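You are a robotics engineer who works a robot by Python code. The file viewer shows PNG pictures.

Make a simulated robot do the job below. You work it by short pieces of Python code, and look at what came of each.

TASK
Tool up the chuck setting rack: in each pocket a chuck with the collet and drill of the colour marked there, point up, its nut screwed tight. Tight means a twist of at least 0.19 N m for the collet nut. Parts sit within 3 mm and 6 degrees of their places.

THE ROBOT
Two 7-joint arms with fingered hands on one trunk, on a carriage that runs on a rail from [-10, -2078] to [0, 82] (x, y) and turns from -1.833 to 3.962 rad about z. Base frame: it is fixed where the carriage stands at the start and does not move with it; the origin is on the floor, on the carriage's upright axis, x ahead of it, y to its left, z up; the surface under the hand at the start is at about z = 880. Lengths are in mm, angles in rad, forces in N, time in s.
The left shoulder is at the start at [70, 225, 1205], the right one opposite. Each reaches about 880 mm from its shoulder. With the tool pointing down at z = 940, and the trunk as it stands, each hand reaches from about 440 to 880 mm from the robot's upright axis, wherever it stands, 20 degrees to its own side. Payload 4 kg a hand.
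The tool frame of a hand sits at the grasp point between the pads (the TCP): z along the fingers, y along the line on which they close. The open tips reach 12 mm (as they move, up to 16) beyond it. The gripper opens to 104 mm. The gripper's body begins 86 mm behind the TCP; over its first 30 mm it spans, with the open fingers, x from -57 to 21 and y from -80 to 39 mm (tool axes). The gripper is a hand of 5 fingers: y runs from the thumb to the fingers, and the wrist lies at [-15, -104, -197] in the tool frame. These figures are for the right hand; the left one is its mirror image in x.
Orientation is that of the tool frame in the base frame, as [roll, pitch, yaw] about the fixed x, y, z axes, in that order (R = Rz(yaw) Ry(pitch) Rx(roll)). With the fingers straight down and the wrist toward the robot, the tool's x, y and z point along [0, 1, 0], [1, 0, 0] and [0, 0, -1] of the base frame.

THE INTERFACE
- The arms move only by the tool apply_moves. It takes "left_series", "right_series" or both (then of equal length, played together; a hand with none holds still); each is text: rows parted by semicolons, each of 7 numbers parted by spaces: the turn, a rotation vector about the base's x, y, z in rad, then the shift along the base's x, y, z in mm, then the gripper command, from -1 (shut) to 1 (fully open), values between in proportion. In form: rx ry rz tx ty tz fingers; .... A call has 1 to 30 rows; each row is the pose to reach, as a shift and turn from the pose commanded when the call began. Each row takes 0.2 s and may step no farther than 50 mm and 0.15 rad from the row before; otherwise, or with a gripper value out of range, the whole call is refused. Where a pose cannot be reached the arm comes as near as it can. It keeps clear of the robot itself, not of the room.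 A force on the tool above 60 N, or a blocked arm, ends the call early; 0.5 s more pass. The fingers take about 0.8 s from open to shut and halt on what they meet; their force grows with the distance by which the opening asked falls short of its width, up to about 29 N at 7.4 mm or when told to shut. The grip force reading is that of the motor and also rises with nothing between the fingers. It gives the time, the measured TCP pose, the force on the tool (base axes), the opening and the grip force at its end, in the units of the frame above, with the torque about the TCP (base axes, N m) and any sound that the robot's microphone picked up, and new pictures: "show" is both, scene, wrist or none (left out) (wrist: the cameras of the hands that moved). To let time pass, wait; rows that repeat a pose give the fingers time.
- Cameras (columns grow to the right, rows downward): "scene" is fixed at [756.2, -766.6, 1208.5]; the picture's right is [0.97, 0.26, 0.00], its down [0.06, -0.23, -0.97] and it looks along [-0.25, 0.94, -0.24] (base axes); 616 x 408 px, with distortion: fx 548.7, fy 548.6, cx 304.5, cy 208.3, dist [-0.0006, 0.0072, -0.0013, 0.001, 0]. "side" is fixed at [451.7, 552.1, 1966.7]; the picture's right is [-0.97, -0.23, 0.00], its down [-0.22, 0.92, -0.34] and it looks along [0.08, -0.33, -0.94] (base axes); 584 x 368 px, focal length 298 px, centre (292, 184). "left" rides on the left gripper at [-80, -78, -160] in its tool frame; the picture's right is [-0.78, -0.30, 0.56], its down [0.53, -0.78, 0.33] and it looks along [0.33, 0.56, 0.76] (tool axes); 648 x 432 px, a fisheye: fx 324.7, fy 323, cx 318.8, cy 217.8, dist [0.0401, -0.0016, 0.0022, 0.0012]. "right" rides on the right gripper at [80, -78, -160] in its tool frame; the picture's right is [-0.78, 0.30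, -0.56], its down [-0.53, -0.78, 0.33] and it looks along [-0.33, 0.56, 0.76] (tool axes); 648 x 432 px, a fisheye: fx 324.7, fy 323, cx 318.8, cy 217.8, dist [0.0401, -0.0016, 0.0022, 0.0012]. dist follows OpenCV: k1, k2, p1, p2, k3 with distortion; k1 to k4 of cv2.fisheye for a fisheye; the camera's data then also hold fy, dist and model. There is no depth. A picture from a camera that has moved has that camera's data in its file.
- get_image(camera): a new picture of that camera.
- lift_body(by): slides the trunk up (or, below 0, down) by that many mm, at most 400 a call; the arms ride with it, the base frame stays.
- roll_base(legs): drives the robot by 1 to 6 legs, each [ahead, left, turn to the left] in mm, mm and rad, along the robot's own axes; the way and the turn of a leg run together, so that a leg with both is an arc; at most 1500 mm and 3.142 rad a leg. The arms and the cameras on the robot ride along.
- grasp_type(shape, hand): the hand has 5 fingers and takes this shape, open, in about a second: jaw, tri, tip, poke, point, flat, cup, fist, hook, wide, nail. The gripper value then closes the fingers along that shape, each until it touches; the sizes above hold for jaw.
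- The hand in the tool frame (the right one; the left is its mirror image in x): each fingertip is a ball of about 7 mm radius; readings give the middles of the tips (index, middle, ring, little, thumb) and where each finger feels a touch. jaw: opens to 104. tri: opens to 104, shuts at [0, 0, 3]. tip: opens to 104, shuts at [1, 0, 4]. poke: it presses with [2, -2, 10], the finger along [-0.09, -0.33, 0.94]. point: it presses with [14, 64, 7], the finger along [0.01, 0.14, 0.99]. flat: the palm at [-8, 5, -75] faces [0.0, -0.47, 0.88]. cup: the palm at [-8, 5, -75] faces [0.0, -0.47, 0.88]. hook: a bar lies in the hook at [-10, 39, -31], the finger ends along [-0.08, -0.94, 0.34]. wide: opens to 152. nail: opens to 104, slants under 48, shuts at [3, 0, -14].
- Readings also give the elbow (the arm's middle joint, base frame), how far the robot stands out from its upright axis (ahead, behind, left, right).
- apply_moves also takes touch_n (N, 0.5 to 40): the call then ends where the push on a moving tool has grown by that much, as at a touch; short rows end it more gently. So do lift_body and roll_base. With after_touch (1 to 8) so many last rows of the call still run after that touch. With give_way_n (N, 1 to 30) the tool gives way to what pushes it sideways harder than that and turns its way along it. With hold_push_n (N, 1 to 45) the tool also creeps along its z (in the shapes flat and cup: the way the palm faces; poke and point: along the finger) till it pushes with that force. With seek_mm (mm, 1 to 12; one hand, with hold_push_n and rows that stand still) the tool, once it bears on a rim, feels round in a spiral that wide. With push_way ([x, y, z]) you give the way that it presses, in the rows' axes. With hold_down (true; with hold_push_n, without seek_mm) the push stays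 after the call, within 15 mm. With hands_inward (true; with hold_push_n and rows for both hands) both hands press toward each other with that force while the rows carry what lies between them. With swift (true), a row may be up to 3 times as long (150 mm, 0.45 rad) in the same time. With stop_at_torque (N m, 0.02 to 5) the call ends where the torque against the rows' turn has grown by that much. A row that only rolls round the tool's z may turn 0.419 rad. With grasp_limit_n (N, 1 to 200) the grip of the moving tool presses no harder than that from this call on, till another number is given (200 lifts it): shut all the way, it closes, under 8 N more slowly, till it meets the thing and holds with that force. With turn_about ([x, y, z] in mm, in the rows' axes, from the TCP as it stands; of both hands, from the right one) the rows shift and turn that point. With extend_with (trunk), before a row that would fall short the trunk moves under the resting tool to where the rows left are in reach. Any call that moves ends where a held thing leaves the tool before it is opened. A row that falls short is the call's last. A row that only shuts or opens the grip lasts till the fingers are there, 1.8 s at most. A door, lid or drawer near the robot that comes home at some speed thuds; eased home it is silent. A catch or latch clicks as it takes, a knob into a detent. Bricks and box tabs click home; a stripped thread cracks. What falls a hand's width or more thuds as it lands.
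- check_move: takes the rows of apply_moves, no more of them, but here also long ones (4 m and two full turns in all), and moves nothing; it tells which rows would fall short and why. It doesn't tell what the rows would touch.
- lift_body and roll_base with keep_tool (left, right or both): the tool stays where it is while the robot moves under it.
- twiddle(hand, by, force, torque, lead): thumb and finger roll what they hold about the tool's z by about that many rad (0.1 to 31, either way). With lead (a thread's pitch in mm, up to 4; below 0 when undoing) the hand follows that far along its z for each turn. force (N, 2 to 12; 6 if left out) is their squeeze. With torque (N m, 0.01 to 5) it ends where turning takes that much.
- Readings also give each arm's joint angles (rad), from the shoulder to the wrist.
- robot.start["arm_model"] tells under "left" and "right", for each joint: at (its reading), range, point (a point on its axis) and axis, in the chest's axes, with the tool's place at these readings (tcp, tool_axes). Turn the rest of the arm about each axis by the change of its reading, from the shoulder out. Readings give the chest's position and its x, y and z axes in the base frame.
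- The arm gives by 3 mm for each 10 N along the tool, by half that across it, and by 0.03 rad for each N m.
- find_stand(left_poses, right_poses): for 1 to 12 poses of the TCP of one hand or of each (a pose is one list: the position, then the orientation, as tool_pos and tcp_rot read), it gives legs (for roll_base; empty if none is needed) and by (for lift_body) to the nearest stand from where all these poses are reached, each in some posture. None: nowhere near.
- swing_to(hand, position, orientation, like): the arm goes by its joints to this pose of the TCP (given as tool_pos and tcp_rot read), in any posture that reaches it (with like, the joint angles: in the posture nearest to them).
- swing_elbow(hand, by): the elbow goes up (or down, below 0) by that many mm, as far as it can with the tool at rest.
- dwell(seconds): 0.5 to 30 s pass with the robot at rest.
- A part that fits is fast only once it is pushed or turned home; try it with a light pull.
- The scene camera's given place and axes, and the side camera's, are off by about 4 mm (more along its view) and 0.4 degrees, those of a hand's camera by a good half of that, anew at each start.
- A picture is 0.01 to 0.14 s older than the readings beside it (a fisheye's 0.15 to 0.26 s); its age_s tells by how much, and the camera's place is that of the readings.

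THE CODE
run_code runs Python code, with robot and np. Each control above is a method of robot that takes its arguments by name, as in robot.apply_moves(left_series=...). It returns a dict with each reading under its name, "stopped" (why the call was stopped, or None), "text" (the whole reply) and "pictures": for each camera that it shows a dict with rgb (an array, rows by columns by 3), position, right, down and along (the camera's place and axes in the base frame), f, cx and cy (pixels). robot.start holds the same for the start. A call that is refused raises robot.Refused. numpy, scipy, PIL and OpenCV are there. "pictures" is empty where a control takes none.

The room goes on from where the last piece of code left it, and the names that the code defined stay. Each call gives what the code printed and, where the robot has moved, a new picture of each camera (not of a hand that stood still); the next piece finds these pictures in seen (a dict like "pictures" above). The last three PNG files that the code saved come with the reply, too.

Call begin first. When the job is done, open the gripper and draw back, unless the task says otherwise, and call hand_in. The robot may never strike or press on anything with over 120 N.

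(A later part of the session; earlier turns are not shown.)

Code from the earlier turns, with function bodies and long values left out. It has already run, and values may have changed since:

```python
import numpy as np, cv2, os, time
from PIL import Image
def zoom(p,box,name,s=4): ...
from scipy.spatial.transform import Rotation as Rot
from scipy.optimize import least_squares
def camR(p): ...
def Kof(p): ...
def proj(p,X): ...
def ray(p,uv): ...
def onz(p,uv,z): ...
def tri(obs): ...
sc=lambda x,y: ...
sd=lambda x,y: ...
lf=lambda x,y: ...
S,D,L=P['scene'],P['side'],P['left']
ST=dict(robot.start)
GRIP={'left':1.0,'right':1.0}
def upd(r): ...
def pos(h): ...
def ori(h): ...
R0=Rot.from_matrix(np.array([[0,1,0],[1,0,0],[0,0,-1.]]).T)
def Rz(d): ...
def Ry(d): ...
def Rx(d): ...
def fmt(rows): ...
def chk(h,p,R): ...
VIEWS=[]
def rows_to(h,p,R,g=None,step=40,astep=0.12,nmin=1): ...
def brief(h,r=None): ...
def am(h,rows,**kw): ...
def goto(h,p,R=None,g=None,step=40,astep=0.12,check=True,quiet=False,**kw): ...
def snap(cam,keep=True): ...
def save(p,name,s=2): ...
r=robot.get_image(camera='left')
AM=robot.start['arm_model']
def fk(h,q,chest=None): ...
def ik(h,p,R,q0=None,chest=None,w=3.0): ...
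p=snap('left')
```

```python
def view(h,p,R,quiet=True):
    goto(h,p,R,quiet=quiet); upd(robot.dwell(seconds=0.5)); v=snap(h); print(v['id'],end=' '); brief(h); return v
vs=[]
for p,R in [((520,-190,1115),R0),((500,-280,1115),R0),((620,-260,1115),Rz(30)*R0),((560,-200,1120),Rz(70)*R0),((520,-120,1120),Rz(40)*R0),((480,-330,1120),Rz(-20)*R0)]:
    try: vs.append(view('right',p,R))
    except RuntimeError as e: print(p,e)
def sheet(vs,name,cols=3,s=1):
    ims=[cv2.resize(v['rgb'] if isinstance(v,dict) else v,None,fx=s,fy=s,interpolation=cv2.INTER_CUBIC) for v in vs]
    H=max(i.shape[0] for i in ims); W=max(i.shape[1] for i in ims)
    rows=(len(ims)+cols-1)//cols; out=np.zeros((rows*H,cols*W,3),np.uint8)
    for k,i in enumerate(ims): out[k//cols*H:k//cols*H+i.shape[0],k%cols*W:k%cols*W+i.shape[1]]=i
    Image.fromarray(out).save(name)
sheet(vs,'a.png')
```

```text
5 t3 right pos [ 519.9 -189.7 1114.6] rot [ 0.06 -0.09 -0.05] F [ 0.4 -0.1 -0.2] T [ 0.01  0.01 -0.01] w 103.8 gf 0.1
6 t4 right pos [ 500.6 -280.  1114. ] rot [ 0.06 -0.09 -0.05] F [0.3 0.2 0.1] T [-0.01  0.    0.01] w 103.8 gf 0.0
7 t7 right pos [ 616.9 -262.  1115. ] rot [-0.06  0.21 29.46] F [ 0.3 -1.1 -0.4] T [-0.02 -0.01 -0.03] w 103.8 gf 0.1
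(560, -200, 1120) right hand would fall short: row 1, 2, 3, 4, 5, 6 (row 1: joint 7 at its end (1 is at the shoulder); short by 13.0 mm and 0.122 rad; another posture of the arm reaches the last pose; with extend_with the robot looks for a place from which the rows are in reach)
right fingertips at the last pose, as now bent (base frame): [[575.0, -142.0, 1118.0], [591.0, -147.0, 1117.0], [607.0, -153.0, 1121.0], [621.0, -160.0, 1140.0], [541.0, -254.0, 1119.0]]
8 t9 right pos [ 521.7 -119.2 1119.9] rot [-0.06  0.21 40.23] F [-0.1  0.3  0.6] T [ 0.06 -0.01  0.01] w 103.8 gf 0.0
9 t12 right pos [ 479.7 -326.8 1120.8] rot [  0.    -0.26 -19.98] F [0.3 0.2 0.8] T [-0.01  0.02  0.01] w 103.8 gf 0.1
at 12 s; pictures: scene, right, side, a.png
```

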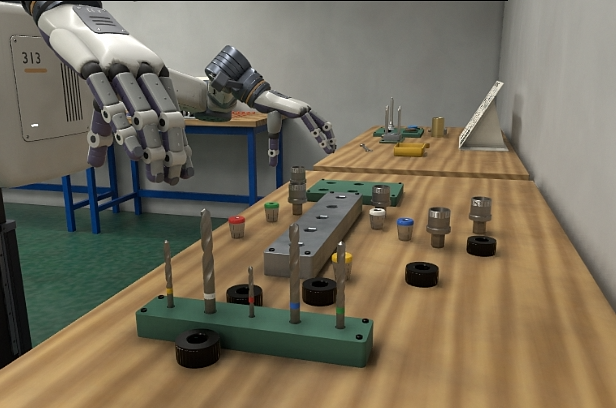

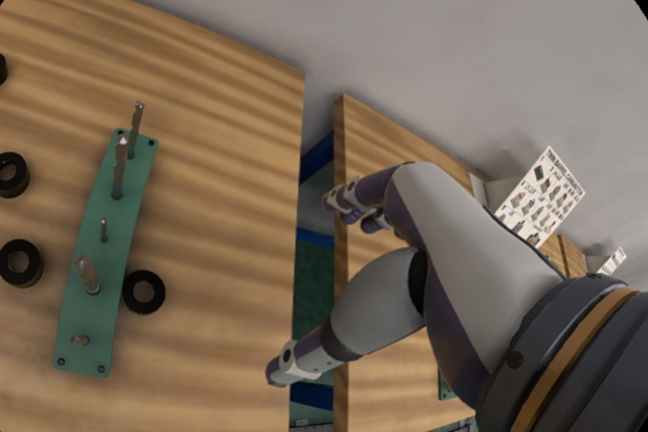

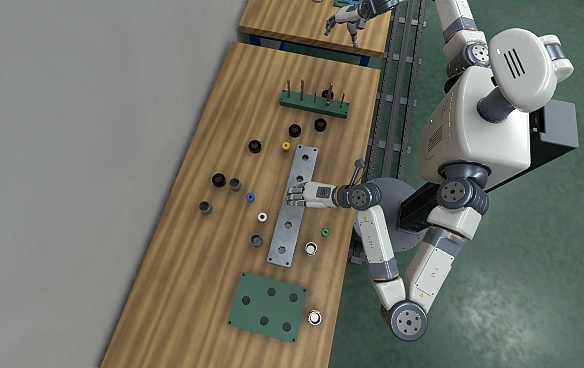

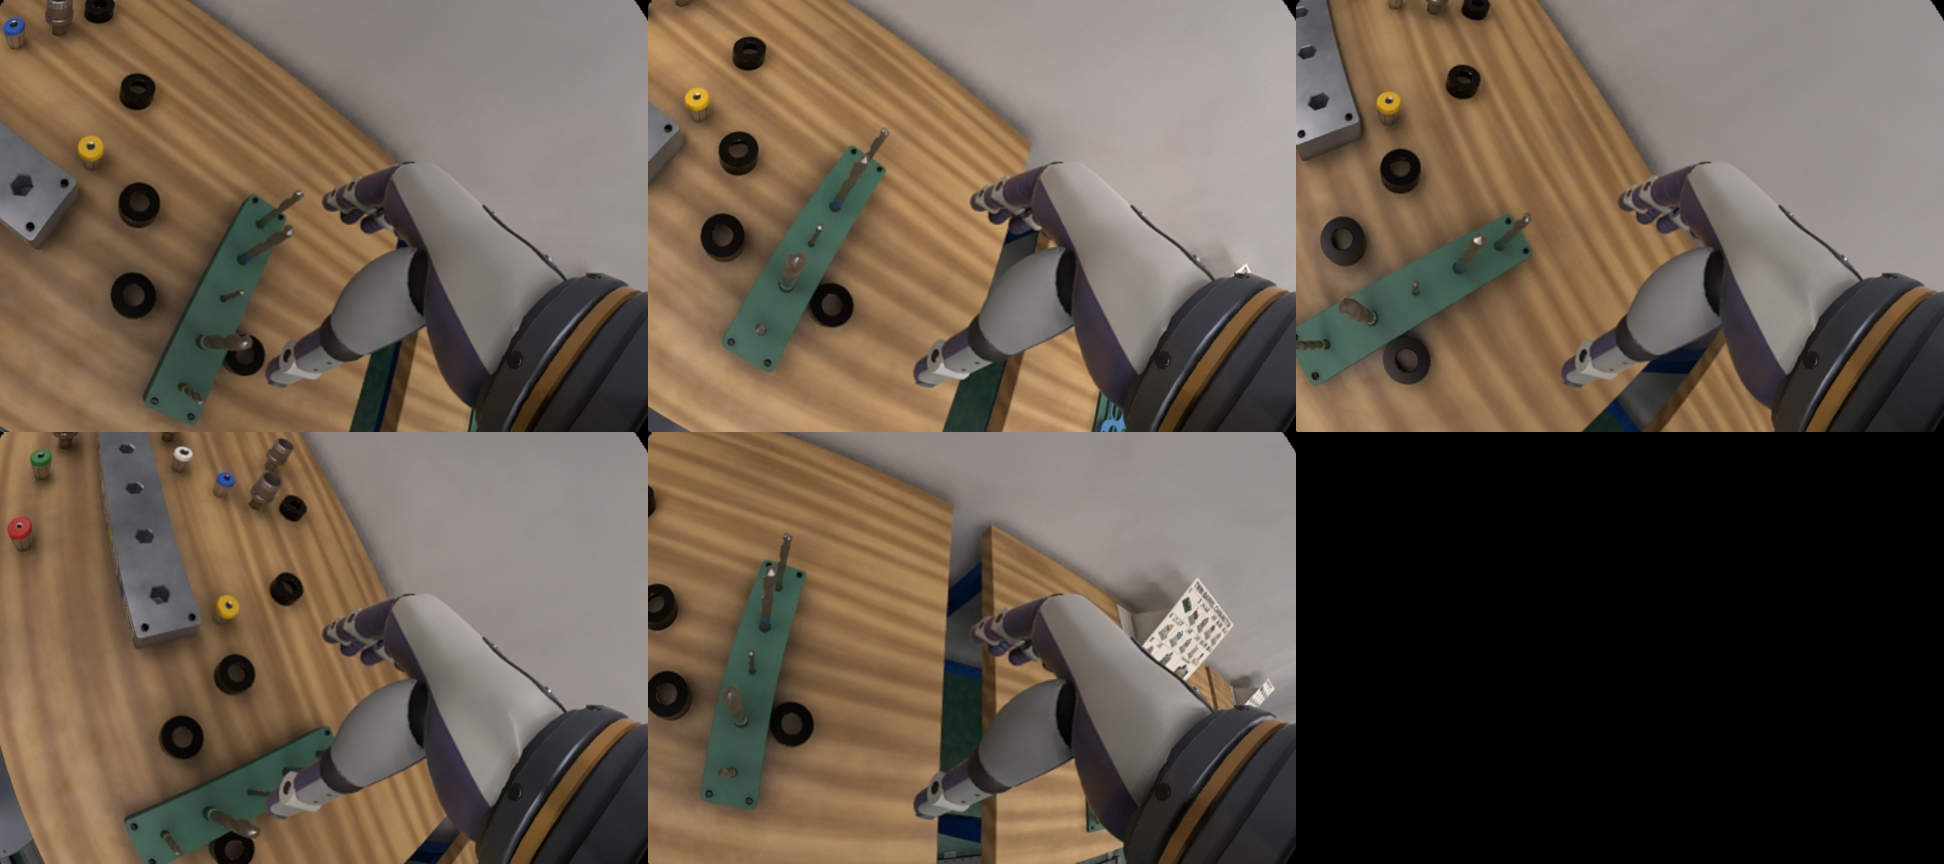

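```python
vs=[]
for p,R in [((560,260,1030),R0),((600,160,1030),R0),((640,60,1030),Rz(-30)*R0),((560,40,1030),Rz(-70)*R0),((520,150,1030),Rz(-110)*R0),((500,280,1030),Rz(-90)*R0),((480,380,1030),Rz(-50)*R0),((600,440,1030),Rz(-10)*R0),((520,560,1030),Rz(20)*R0),((440,560,1030),R0),((700,420,1030),Rz(-40)*R0),((780,320,1030),R0)]:
    try: vs.append(view('left',p,R))
    except RuntimeError as e: print(p,str(e)[:250])
sheet(vs[:6],'a.png');sheet(vs[6:],'b.png')
```

```text
10 t13 left pos [ 559.3  259.1 1028.9] rot [-0.29 -0.03 -0.39] F [-0.6  0.8  0.9] T [0.03 0.   0.03] w 103.8 gf 0.0
11 t15 left pos [ 599.2  162.2 1031. ] rot [ 0.   -0.03  0.13] F [ 0.4 -0.4  0.2] T [0.01 0.02 0.04] w 103.8 gf 0.0
12 t17 left pos [ 641.2   60.2 1031.4] rot [  0.23  -0.15 -29.67] F [-0.4  0.6  0. ] T [ 0.05 -0.02 -0.03] w 103.8 gf 0.0
13 t19 left pos [ 559.7   39.1 1028.8] rot [  0.06   0.09 -70.29] F [-0.2  0.6 -0.2] T [-0.02 -0.01 -0.02] w 103.8 gf 0.0
14 t21 left pos [ 519.3  149.6 1029.4] rot [  -0.34    0.09 -109.71] F [-0.7  0.   0.2] T [-0.01  0.02 -0.01] w 103.8 gf 0.1
15 t23 left pos [ 500.4  280.  1031. ] rot [  0.46   0.03 -89.94] F [-0.2 -0.5 -0.4] T [ 0.   -0.02 -0.01] w 103.8 gf 0.1
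16 t25 left pos [ 480.5  380.2 1030.5] rot [ -0.11  -0.03 -50.24] F [ 0.1 -0.2 -0.3] T [ 0.01  0.02 -0.02] w 103.8 gf 0.0
17 t27 left pos [ 599.1  439.6 1028.5] rot [ -0.29   0.15 -10.02] F [ 0.1 -0.7 -0.3] T [ 0.    0.05 -0.02] w 103.8 gf 0.2
18 t29 left pos [ 520.7  560.6 1031.1] rot [-0.06 -0.32 20.01] F [-0.3 -0.3  0.1] T [0.02 0.01 0.01] w 103.8 gf 0.0
19 t31 left pos [ 439.8  559.  1031.4] rot [ 0.17 -0.03  0.07] F [ 0.3 -0.5 -0.3] T [-0.01  0.   -0.04] w 103.8 gf 0.0
20 t34 left pos [ 700.5  422.  1028.5] rot [ -0.17   0.21 -39.98] F [0.2 0.1 0.1] T [ 0.03 -0.02  0.01] w 103.9 gf 0.0
21 t36 left pos [ 781.5  319.2 1031.2] rot [ 0.11 -0.09 -0.22] F [ 1.1 -0.1  0.1] T [0.02 0.04 0.03] w 103.9 gf 0.0
at 36 s; pictures: scene, left, side, a.png, b.png
```

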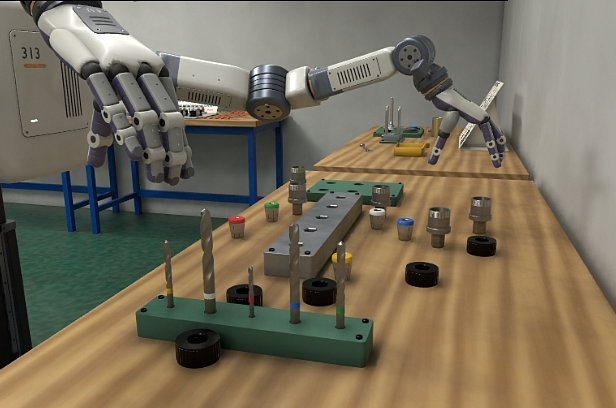

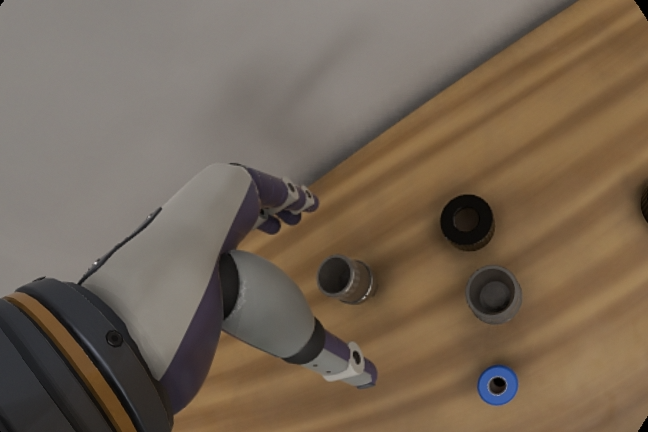

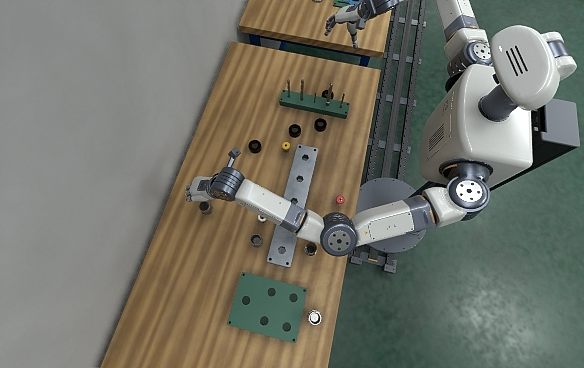

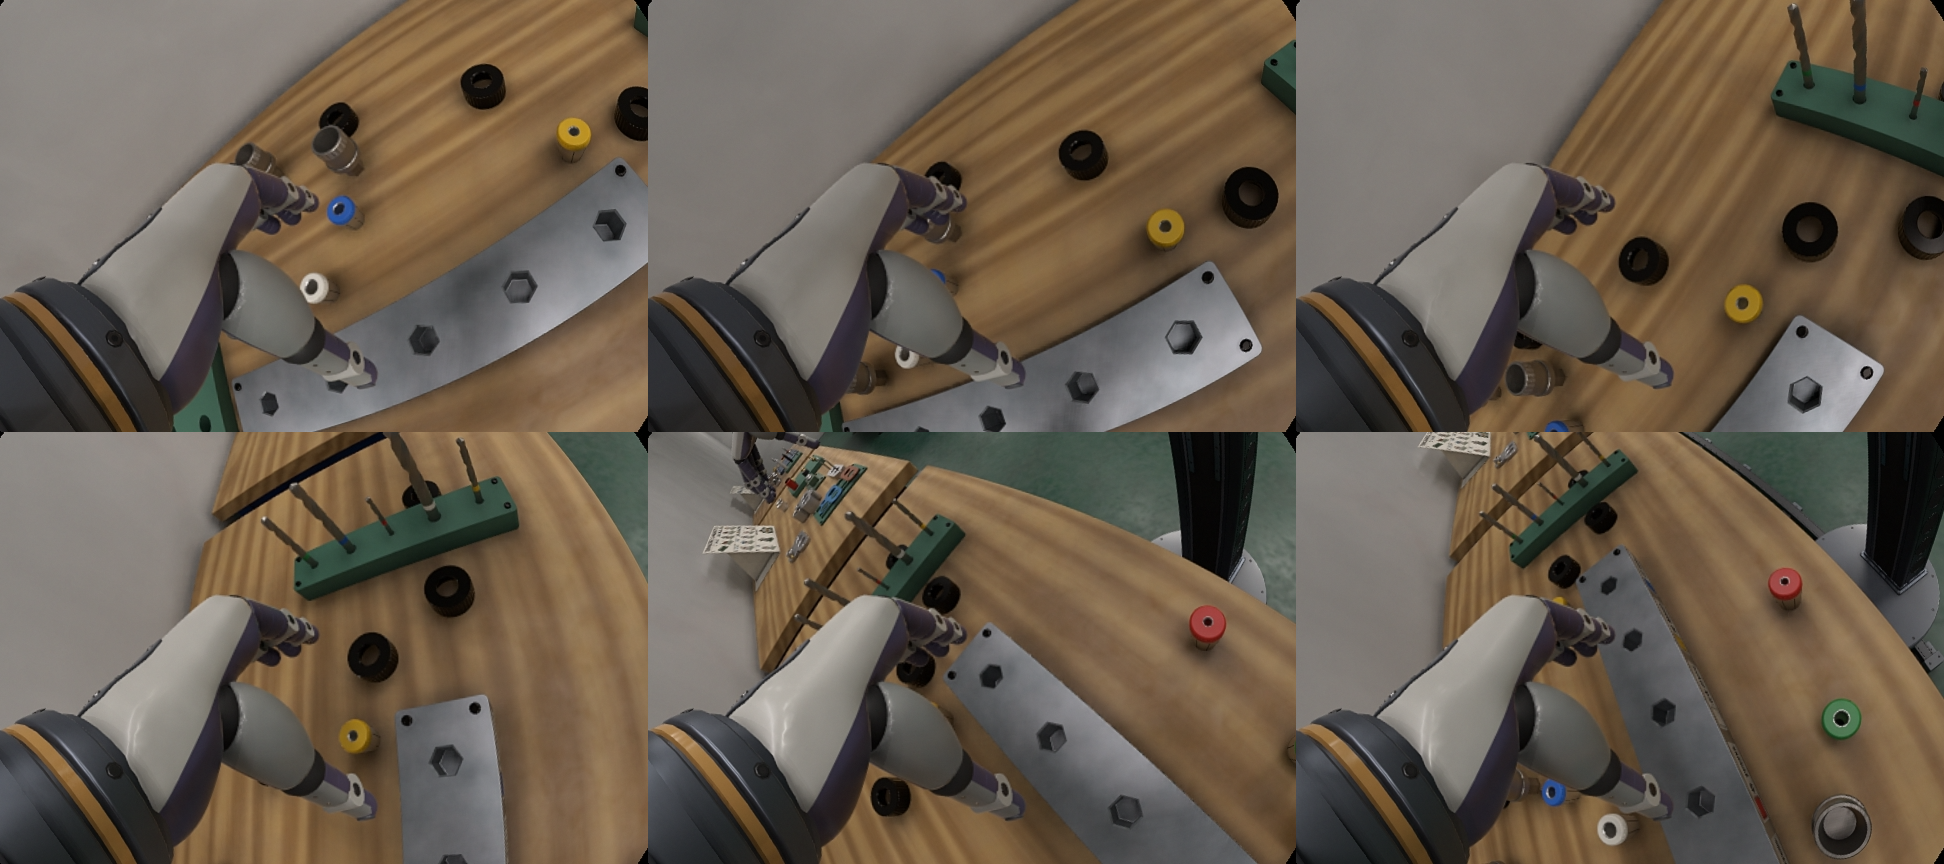

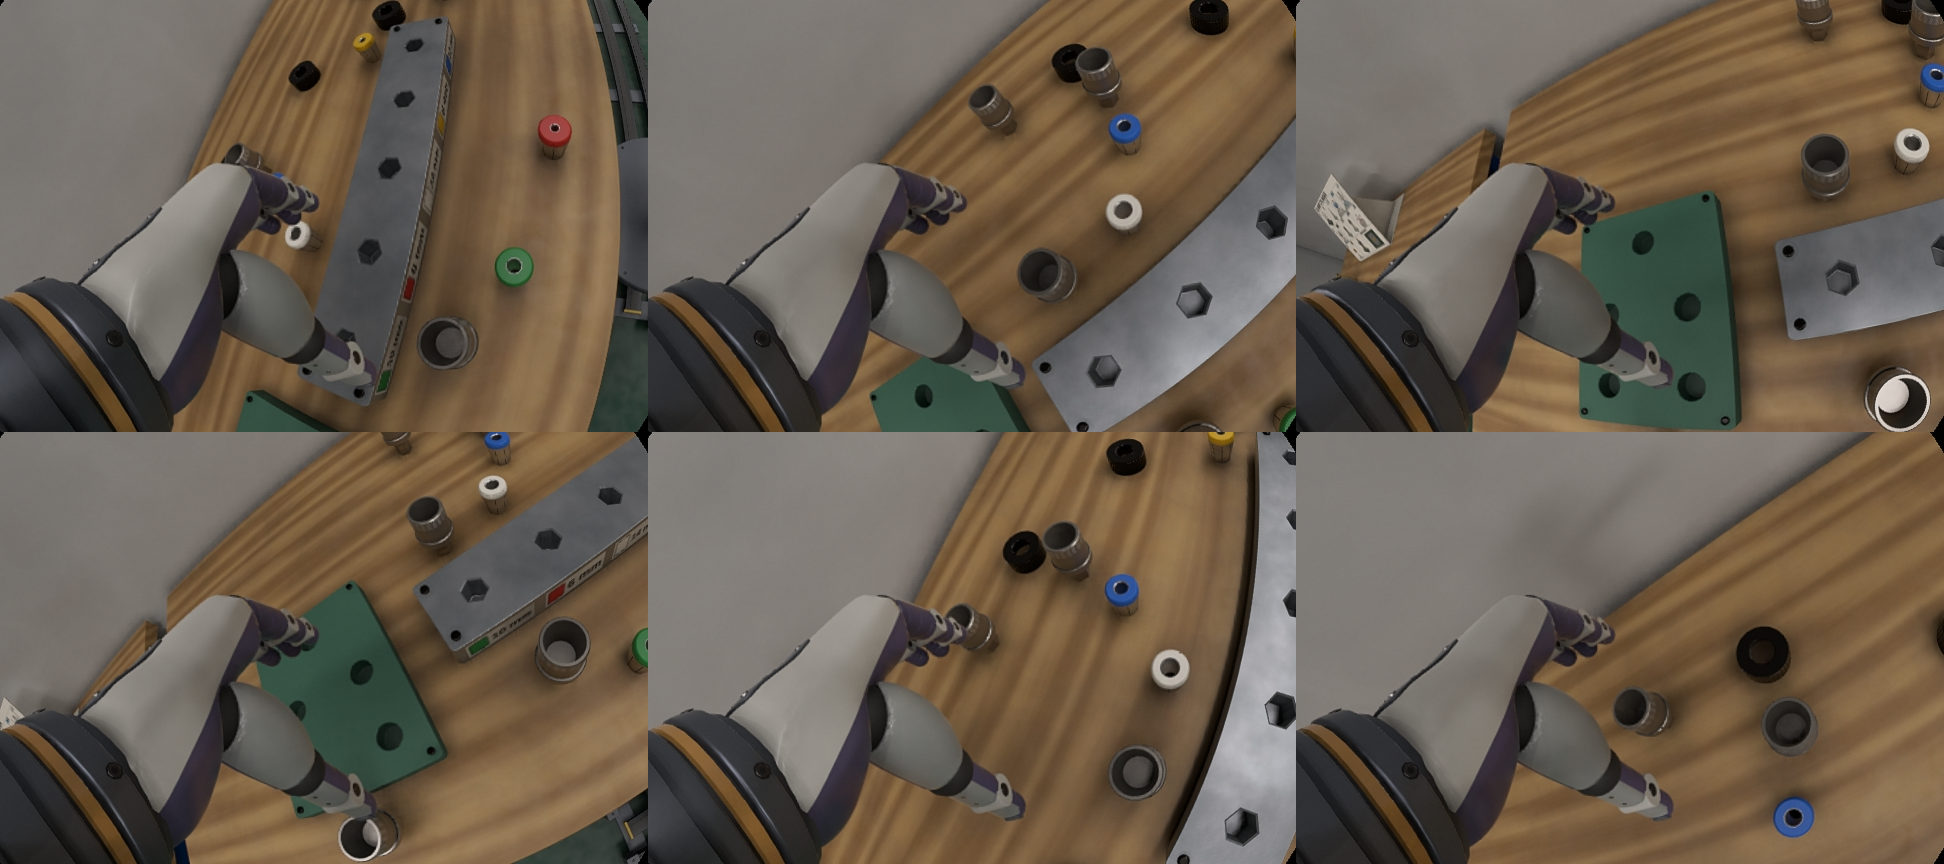

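```python
F0={}
for n,uv,z in [('r1',(480,347),935),('r2',(540,360),935),('r3',(360,797),935),('r4',(429,814),935),('s1',(416,125),924),('s2',(405,158),924),('s3',(670,178),924),('s4',(664,210),924),('g1',(253,859),920),('g2',(498,922),920),('g3',(198,1049),920),('g4',(455,1120),920)]:
    F0[n]=onz(D,sd(*uv),z)
CAL={c:np.zeros(6) for c in('left','right','scene','side')}
def cal(v,c=None):
    c=CAL[v['cam']] if c is None else c
    Rm=camR(v); U,_,Vt=np.linalg.svd(Rm); Rm=U@Vt
    Rn=Rot.from_rotvec(c[:3]/1000).as_matrix()@Rm
    o=dict(v); o['position']=np.array(v['position'])+Rm.T@c[3:]; o['right'],o['down'],o['along']=Rn; return o
def darkblob(v,X,rad=4.0,win=9):
    vc=cal(v); uv=proj(vc,X)[0]; H,W=v['rgb'].shape[:2]
    if (X-vc['position'])@vc['along']<0: return None
    rp=rad*v['f']/np.linalg.norm(X-vc['position']); w=int(rp+win)
    x0,y0=int(round(uv[0])),int(round(uv[1]))
    if x0<6 or y0<6 or x0>W-7 or y0>H-7: return None
    xa,ya=max(0,x0-w),max(0,y0-w)
    g=v['rgb'][ya:y0+w+1,xa:x0+w+1].astype(np.float32).max(axis=2)
    g=cv2.resize(g,None,fx=4,fy=4,interpolation=cv2.INTER_CUBIC)
    bg=np.median(g); lo=np.percentile(g,0.7)
    if lo>0.55*bg: return None
    m=(g<lo+0.42*(bg-lo)).astype(np.uint8)
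    cs,_=cv2.findContours(m,cv2.RETR_EXTERNAL,cv2.CHAIN_APPROX_NONE); best=None
    for c in cs:
        hull=cv2.convexHull(c); M=cv2.moments(hull); A=M['m00']/16
        if A<0.35*np.pi*rp**2 or A>1.9*np.pi*rp**2: continue
        x,y,ww,hh=cv2.boundingRect(c)
        if x==0 or y==0 or x+ww>=m.shape[1] or y+hh>=m.shape[0] or max(ww,hh)>1.7*min(ww,hh): continue
        q=np.array([xa+(M['m10']/M['m00']+.5)/4-.5,ya+(M['m01']/M['m00']+.5)/4-.5]); d=np.linalg.norm(q-uv)
        if d<win and(best is None or d<best[0]): best=(d,q)
    return None if best is None else best[1]
def collect(win):
    O=[]
    for v in VIEWS:
        for n,X in F0.items():
            q=darkblob(v,X,win=win)
            if q is not None: O.append((v['id'],n,q))
    return O
def BA(O):
    names=list(F0); cams=list(CAL)
    x0=np.r_[np.concatenate([CAL[c] for c in cams]),np.concatenate([F0[n] for n in names])]
    by={}
    for i,n,q in O: by.setdefault(i,[]).append((names.index(n),q))
    def f(x):
        X=x[24:].reshape(-1,3); r=[]
        for i,l in by.items():
            v=VIEWS[i]; k=cams.index(v['cam'])
            r.append((proj(cal(v,x[6*k:6*k+6]),X[[a for a,b in l]])-np.array([b for a,b in l])).ravel())
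        r.append(0.3*x[:24]/np.tile([6,6,6,4,4,4],4)); r.append((x[24:]-x0[24:])*0.005)
        return np.concatenate(r)
    s=least_squares(f,x0,loss='soft_l1',f_scale=0.5)
    for k,c in enumerate(cams): CAL[c]=s.x[6*k:6*k+6]
    for k,n in enumerate(names): F0[n]=s.x[24+3*k:27+3*k]
    return [(i,n,proj(cal(VIEWS[i]),F0[n])[0]-q) for i,n,q in O]
for win in(11,6,4):
    O=collect(win); res=BA(O); e=np.array([np.linalg.norm(r[2]) for r in res]); print(len(O),np.median(e),np.percentile(e,90))
print(CAL)
for n in F0: print(n,F0[n],sum(1 for o in O if o[1]==n))
for i in sorted(set(o[0] for o in O)): print(i,VIEWS[i]['cam'],[(n,tuple(np.round(r,1))) for j,n,r in res if j==i].__str__().replace('np.float64',''))
```

```text
81 0.393030042251593 1.1596447050997116
97 0.4458391941328011 1.1149251204184951
100 0.44676083802023203 1.0717972544759342
{'left': array([-2.15, -5.81, -0.59, -4.59, -2.04, -4.58]), 'right': array([-0.04, -5.17,  5.97, -0.98, -2.35, -6.78]), 'scene': array([11.9 ,  4.04, -4.  ,  4.4 , -0.6 , -3.  ]), 'side': array([1.14, 0.58, 1.11, 0.94, 0.94, 2.18])}
r1 [546.34  30.68 923.22] 16
r2 [485.91  31.07 923.5 ] 13
r3 [548.37 469.34 923.67] 6
r4 [488.17 469.56 923.5 ] 6
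s1 [ 671.35 -212.69  916.3 ] 12
s2 [ 671.55 -170.63  916.21] 14
s3 [ 398.26 -210.96  916.08] 9
s4 [ 398.65 -168.71  916.05] 9
g1 [625.21 538.95 907.12] 4
g2 [412.18 539.94 906.99] 4
g3 [625.71 690.89 907.64] 3
g4 [413.07 692.96 905.78] 4
0 left [('r1', ((-0.0), (-0.1))), ('r2', ((-0.2), (-0.2))), ('r4', ((0.2), (-0.4))), ('s1', ((0.0), (0.1))), ('s2', ((0.1), (-0.0))), ('g2', ((0.2), (-0.4)))]
1 right [('r1', ((-0.3), (-0.1))), ('r2', ((-0.5), (-0.0))), ('s1', ((-0.4), (0.0))), ('s2', ((-0.3), (-0.1)))]
2 scene [('r1', ((0.1), (0.3))), ('r2', ((-0.1), (0.1))), ('s1', ((0.1), (-0.0))), ('s2', ((0.0), (-0.0))), ('s3', ((-0.2), (0.0))), ('s4', ((0.1), (-0.2))), ('g4', ((-0.1), (-0.1)))]
3 side [('r1', ((-0.1), (0.0))), ('r2', ((-0.0), (0.1))), ('r3', ((-0.0), (0.1))), ('r4', ((0.1), (0.0))), ('s1', ((-0.0), (-0.1))), ('s2', ((-0.1), (-0.1))), ('s3', ((0.1), (0.1))), ('s4', ((0.0), (0.1))), ('g1', ((-0.0), (-0.1))), ('g2', ((0.1), (-0.1))), ('g3', ((0.0), (-0.1))), ('g4', ((-0.0), (0.1)))]
4 left [('r1', ((0.3), (-0.8))), ('r2', ((0.6), (-1.6))), ('r4', ((-0.2), (-0.0))), ('s1', ((0.7), (-0.0))), ('s2', ((0.3), (0.1)))]
5 right [('r1', ((-0.0), (0.4))), ('r2', ((-0.4), (0.6))), ('s1', ((0.6), (0.3))), ('s2', ((0.4), (0.1))), ('s3', ((0.4), (0.6))), ('s4', ((0.2), (0.4)))]
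6 right [('r1', ((-1.1), (0.2))), ('s1', ((-1.0), (0.3))), ('s2', ((-1.0), (0.1))), ('s3', ((-1.4), (0.2))), ('s4', ((-1.3), (0.4)))]
7 right [('r1', ((0.2), (-0.7))), ('s1', ((0.1), (-1.2))), ('s2', ((0.1), (-1.1))), ('s3', ((0.1), (-1.4)))]
8 right [('r1', ((0.1), (0.3))), ('r2', ((-0.0), (0.2))), ('s2', ((0.2), (-0.2))), ('s4', ((0.2), (-0.2)))]
9 right [('s1', ((0.8), (-0.5))), ('s2', ((0.9), (0.3))), ('s3', ((0.8), (-0.6))), ('s4', ((0.7), (-0.6)))]
10 left [('r1', ((0.2), (0.5))), ('r3', ((-0.3), (0.4)))]
11 left [('r1', ((0.3), (-1.2))), ('r2', ((0.3), (-1.4))), ('s2', ((-0.1), (-0.2)))]
12 left [('r1', ((-0.7), (0.1))), ('r2', ((-0.8), (0.3))), ('s1', ((0.0), (0.2))), ('s2', ((0.0), (0.2)))]
13 left [('r1', ((0.6), (0.2))), ('r2', ((0.7), (0.2))), ('s1', ((0.0), (-0.2))), ('s2', ((0.2), (-0.5))), ('s3', ((1.2), (0.2))), ('s4', ((1.0), (0.3)))]
14 left [('r1', ((-0.8), (-0.1))), ('r2', ((-0.9), (-0.0))), ('s3', ((-0.9), (-0.2))), ('s4', ((-0.7), (-0.1)))]
15 left [('r1', ((-0.2), (1.0))), ('r2', ((-0.1), (0.9))), ('s1', ((-0.7), (0.4))), ('s2', ((-0.2), (0.4))), ('s3', ((-0.1), (0.4))), ('s4', ((-0.1), (0.7)))]
16 left [('r1', ((0.5), (0.3))), ('r2', ((0.7), (0.3))), ('r3', ((0.9), (-1.1))), ('r4', ((0.6), (-0.5))), ('g1', ((0.2), (-0.1)))]
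17 left [('r3', ((-0.0), (-0.6))), ('g3', ((-0.0), (-0.2)))]
18 left [('r3', ((-0.2), (0.4))), ('r4', ((-0.3), (0.4))), ('g1', ((-0.0), (0.1))), ('g2', ((-0.0), (0.2))), ('g3', ((-0.0), (0.1))), ('g4', ((0.2), (0.0)))]
19 left [('r3', ((-0.6), (-0.2))), ('r4', ((-0.5), (-0.3))), ('g1', ((-0.2), (-0.1))), ('g2', ((-0.2), (-0.0))), ('g4', ((-0.2), (0.0)))]
at 36 s; pictures: none, as the robot has not moved
```

```python
def refine(v,win=5,sa=2.0,st=0.7):
    """per-view pose refinement on fixed screws"""
    obs=[(X,darkblob(v,X,win=win)) for n,X in F0.items()]; obs=[o for o in obs if o[1] is not None]
    c0=CAL[v['cam']]
    if not obs: return cal(v)
    X=np.array([o[0] for o in obs]); U=np.array([o[1] for o in obs])
    s=least_squares(lambda d:np.r_[((proj(cal(v,c0+d),X)-U)/0.25).ravel(),d[:3]/sa,d[3:]/st],np.zeros(6),loss='soft_l1')
    o=cal(v,c0+s.x); o['n']=len(obs); o['d']=s.x; return o
def sample(v,X,shape):
    uv=proj(v,X).astype(np.float32)
    return cv2.remap(v['rgb'],uv[:,0].reshape(shape),uv[:,1].reshape(shape),cv2.INTER_CUBIC)
def ortho(v,c,z,half=25,res=0.125,gain=1.0):
    # image up = +x, image left = +y
    a=np.arange(-half,half,res)+res/2; Y,X=np.meshgrid(c[1]-a,c[0]-a)
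    im=sample(v,np.c_[X.ravel(),Y.ravel(),np.full(X.size,z)],X.shape)
    return np.clip(im*float(gain),0,255).astype(np.uint8)
def sideview(v,c,z0,z1,half=30,res=0.15,gain=1.0):
    # vertical plane through c, facing the camera
    d=np.array(c[:2])-v['position'][:2]; d/=np.linalg.norm(d); u=np.array([d[1],-d[0]])
    a=np.arange(-half,half,res)+res/2; zs=np.arange(z1,z0,-res)-res/2; A,Z=np.meshgrid(a,zs)
    im=sample(v,np.c_[c[0]+A.ravel()*u[0],c[1]+A.ravel()*u[1],Z.ravel()],A.shape)
    return np.clip(im*float(gain),0,255).astype(np.uint8)
RV={v['id']:refine(v) for v in VIEWS}
rc=(F0['r1']+F0['r2']+F0['r3']+F0['r4'])/4; ax=(F0['r3']+F0['r4']-F0['r1']-F0['r2']); ax[2]=0; ax/=np.linalg.norm(ax); print(rc,ax)
PK=[rc+ax*90*(i-2) for i in range(5)]
ims=[]
for i,ids in enumerate([(11,12,13),(10,11,14),(10,14,15),(17,15,16),(17,18,19)]):
    for j in ids:
        im=ortho(RV[j],PK[i],921.5,half=20,gain=1.5); cv2.drawMarker(im,(160,160),(255,0,0),cv2.MARKER_CROSS,12,1); cv2.putText(im,'p%d v%d'%(i+1,j),(3,14),0,.5,(255,255,0)); ims.append(im)
sheet([ims[3*i+j] for j in range(3) for i in range(5)],'a.png',5)
def crop(v,X,w=45,s=5,gain=1.5):
    uv=proj(v,X)[0]; im=cv2.getRectSubPix(v['rgb'],(2*w,2*w),(float(uv[0]),float(uv[1])))
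    return np.clip(cv2.resize(im,None,fx=s,fy=s,interpolation=cv2.INTER_CUBIC)*float(gain),0,255).astype(np.uint8)
sheet([crop(RV[21],(737,242,930)),crop(RV[20],(608,421,930)),crop(RV[19],(422,402,930)),crop(RV[18],(608,421,920)),crop(RV[21],(814,229,900),gain=3),crop(RV[12],(583,-43,900),gain=3),crop(RV[21],(673,272,920)),crop(RV[16],(356,204,910))],'b.png',4)
```

```text
[517.2  250.16 923.47] [0. 1. 0.]
at 36 s; pictures: a.png, b.png
```

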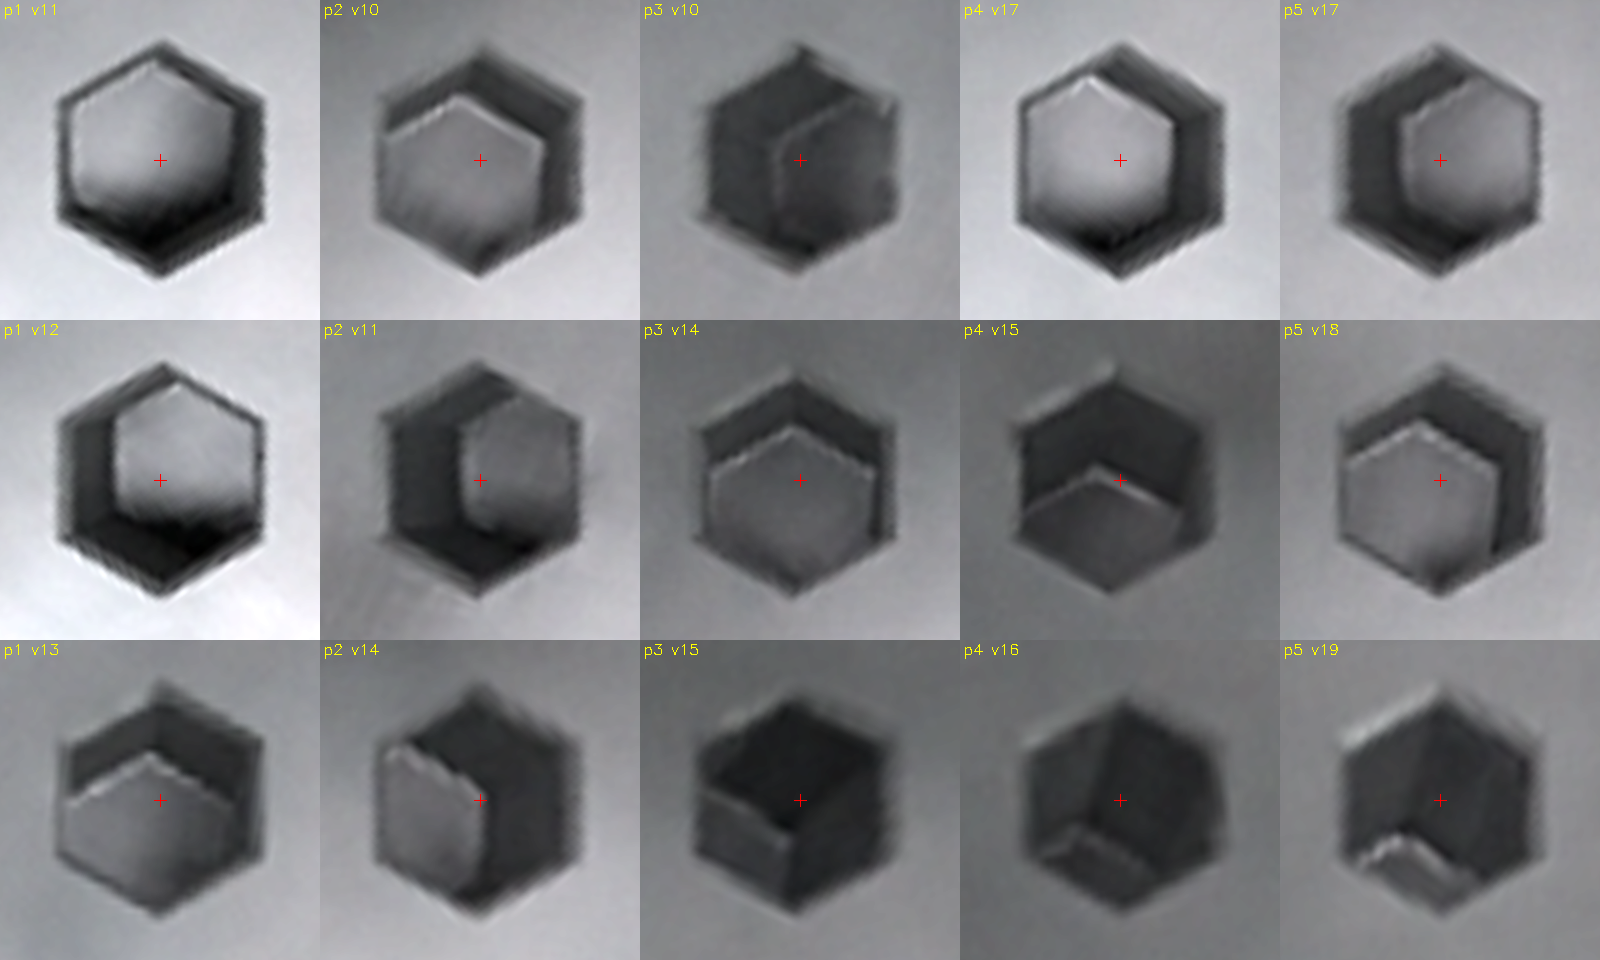

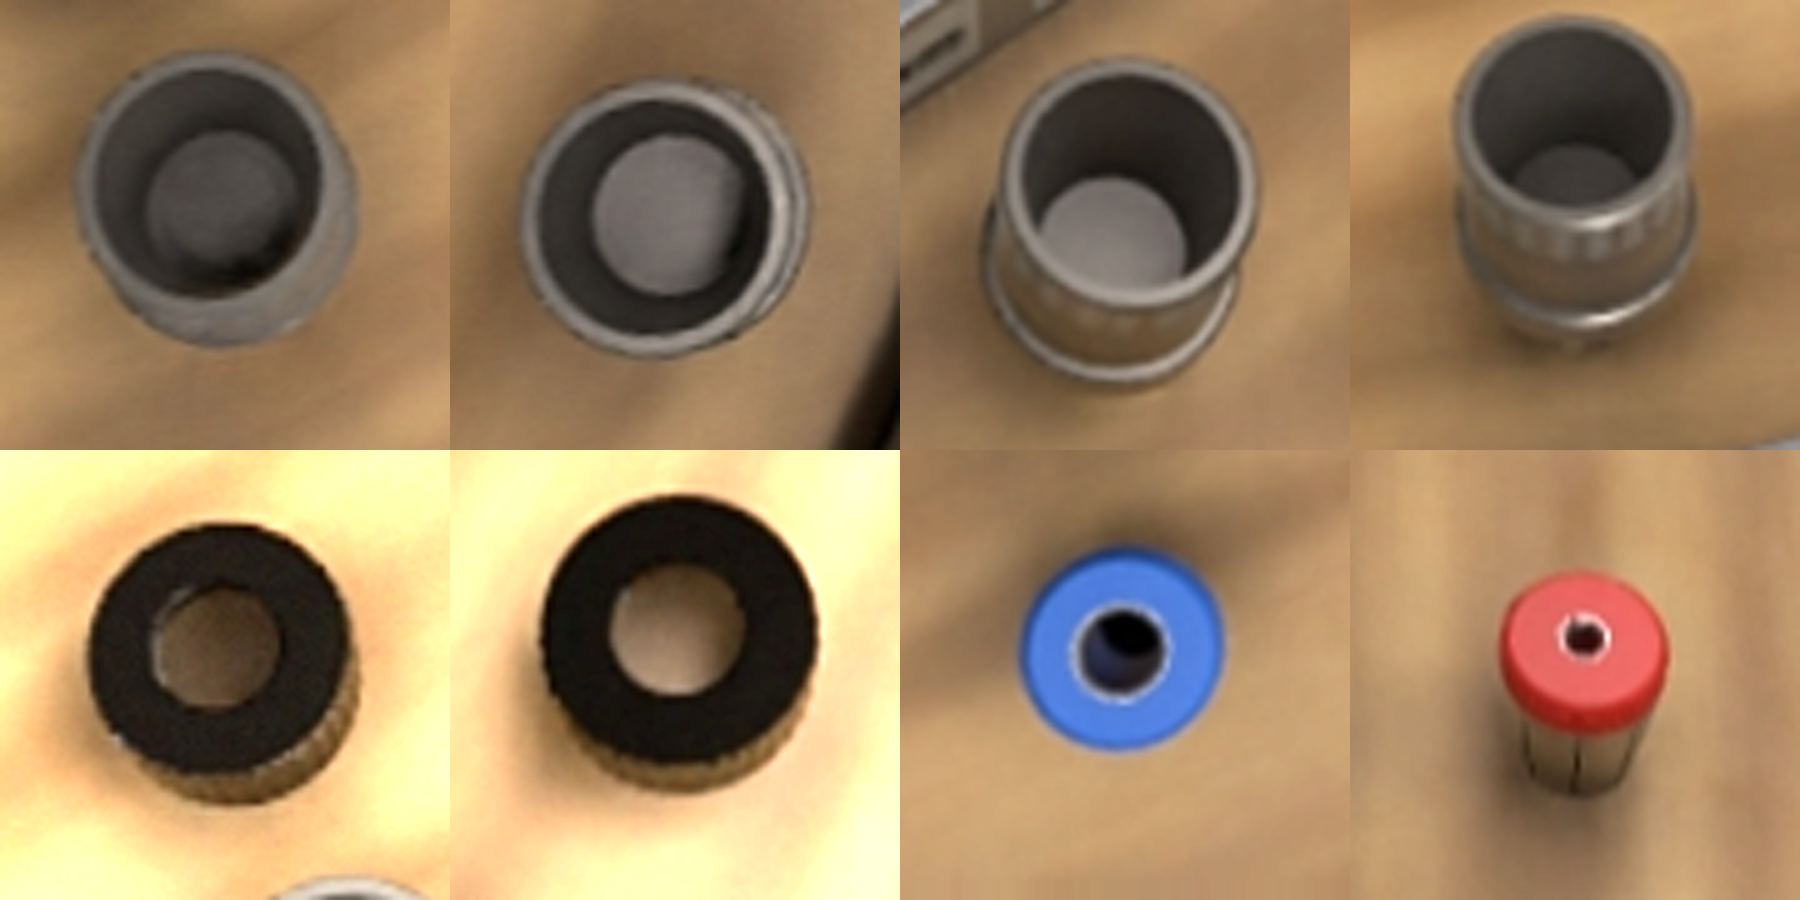

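```python
from scipy.ndimage import map_coordinates, gaussian_filter
from scipy.optimize import minimize
S,D,L=RV[2],RV[3],RV[0]
G0={}
for n,o in {
 'red':[(S,sc(408,272)),(L,lf(941,971))],
 'green':[(S,sc(531,222)),(L,lf(602,1040)),(D,sd(581,689))],
 'white':[(S,sc(900,244)),(L,lf(416,567)),(D,sd(329,628))],
 'blue':[(S,sc(998,277)),(L,lf(472,399)),(D,sd(282,548))],
 'yellow':[(S,sc(777,400)),(L,lf(968,232)),(D,sd(424,342))],
 'A':[(S,sc(1117,243)),(L,lf(445,248)),(D,sd(219,491))],
 'B':[(S,sc(1264,204)),(L,lf(250,279)),(D,sd(98,583))],
 'C':[(S,sc(913,163)),(D,sd(305,719))],
 'D':[(S,sc(621,153)),(L,lf(391,1015)),(D,sd(524,753))],
 'E':[(S,sc(623,95)),(D,sd(540,1030))],
 'n1':[(S,sc(1265,346)),(L,lf(458,194)),(D,sd(153,477))],
 'n2':[(S,sc(1057,444)),(L,lf(787,116)),(D,sd(298,343))],
 'n3':[(S,sc(700,501)),(L,lf(1132,175)),(D,sd(459,279))],
 'n4':[(S,sc(436,526)),(D,sd(562,256))],
 'n5':[(S,sc(271,690)),(D,sd(591,137))],
 'dy_tip':[(S,sc(161,352)),(D,sd(654,136))],
 'dw_tip':[(S,sc(295,241)),(D,sd(604,94))],
 'dr_tip':[(S,sc(457,443)),(D,sd(541,131))],
 'db_tip':[(S,sc(610,291)),(D,sd(488,72))],
 'dg_tip':[(S,sc(772,355)),(D,sd(433,78))],
 'dy':[(S,sc(177,583)),(D,sd(644,188))],
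 'dw':[(S,sc(316,602)),(D,sd(591,178))],
 'dr':[(S,sc(461,618)),(D,sd(539,168))],
 'db':[(S,sc(613,636)),(D,sd(487,158))],
 'dg':[(S,sc(771,655)),(D,sd(435,148))],
 }.items(): G0[n],e=tri(o); print(n,G0[n],e)
def gridim(im,z1,half,res,step=10):
    im=im.copy()
    for z in range(int(z1//step*step),int(z1-im.shape[0]*res),-step):
        y=int((z1-z)/res); cv2.line(im,(0,y),(25,y),(255,255,0),1); cv2.putText(im,str(z),(27,y+4),0,.4,(255,255,0))
    for a in range(-int(half//step*step),int(half)+1,step):
        x=int((a+half)/res); cv2.line(im,(x,im.shape[0]-12),(x,im.shape[0]),(255,255,0),1)
    return im
ims=[gridim(sideview(S,G0[n],870,975,half=32,res=.2,gain=1.4),975,32,.2) for n in('A','B','D','blue','red','n2')]
sheet(ims,'a.png',6)
ims=[gridim(sideview(S,G0[n],870,1060,half=25,res=.2,gain=1.4),1060,25,.2) for n in('dy','dw','dr','db','dg','n5')]
sheet(ims,'b.png',6)
```

```text
red [354.6  204.22 922.15] [0.1, 0.1]
green [383.63 334.69 921.51] [0.1, 0.8, 0.3]
white [614.31 333.6  922.09] [0.1, 0.4, 0.1]
blue [676.87 271.64 922.96] [0.3, 0.1, 0.2]
yellow [600.45  37.42 923.68] [0.1, 0.1, 0.1]
A [740.66 241.02 954.36] [0.2, 0.5, 0.2]
B [817.76 349.17 954.32] [0.4, 0.6, 0.2]
C [609.09 420.67 952.76] [0.2, 0.1]
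D [422.18 404.81 952.69] [0.2, 0.6, 0.1]
E [365.08 610.07 953.06] [0.0, 0.0]
n1 [818.16 227.19 907.07] [0.3, 0.6, 0.2]
n2 [723.77  57.69 906.52] [0.1, 0.8, 0.3]
n3 [585.37 -48.32 907.18] [0.3, 0.5, 0.1]
n4 [489.23 -98.55 906.47] [0.1, 0.0]
n5 [ 488.51 -245.7   908.51] [0.1, 0.0]
dy_tip [ 425.58 -190.14 1002.96] [0.8, 0.3]
dw_tip [ 480.19 -191.18 1047.2 ] [0.9, 0.3]
dr_tip [ 534.98 -188.34  978.67] [0.5, 0.2]
db_tip [ 592.51 -196.47 1039.18] [0.5, 0.1]
dg_tip [ 645.26 -192.34 1020.48] [0.6, 0.2]
dy [ 423.76 -191.1   915.28] [0.7, 0.2]
dw [ 479.11 -191.2   914.31] [0.5, 0.1]
dr [ 534.04 -190.6   914.47] [0.4, 0.1]
db [ 589.37 -190.23  914.28] [0.4, 0.1]
dg [ 644.82 -189.94  914.05] [0.1, 0.0]
at 36 s; pictures: a.png, b.png
```

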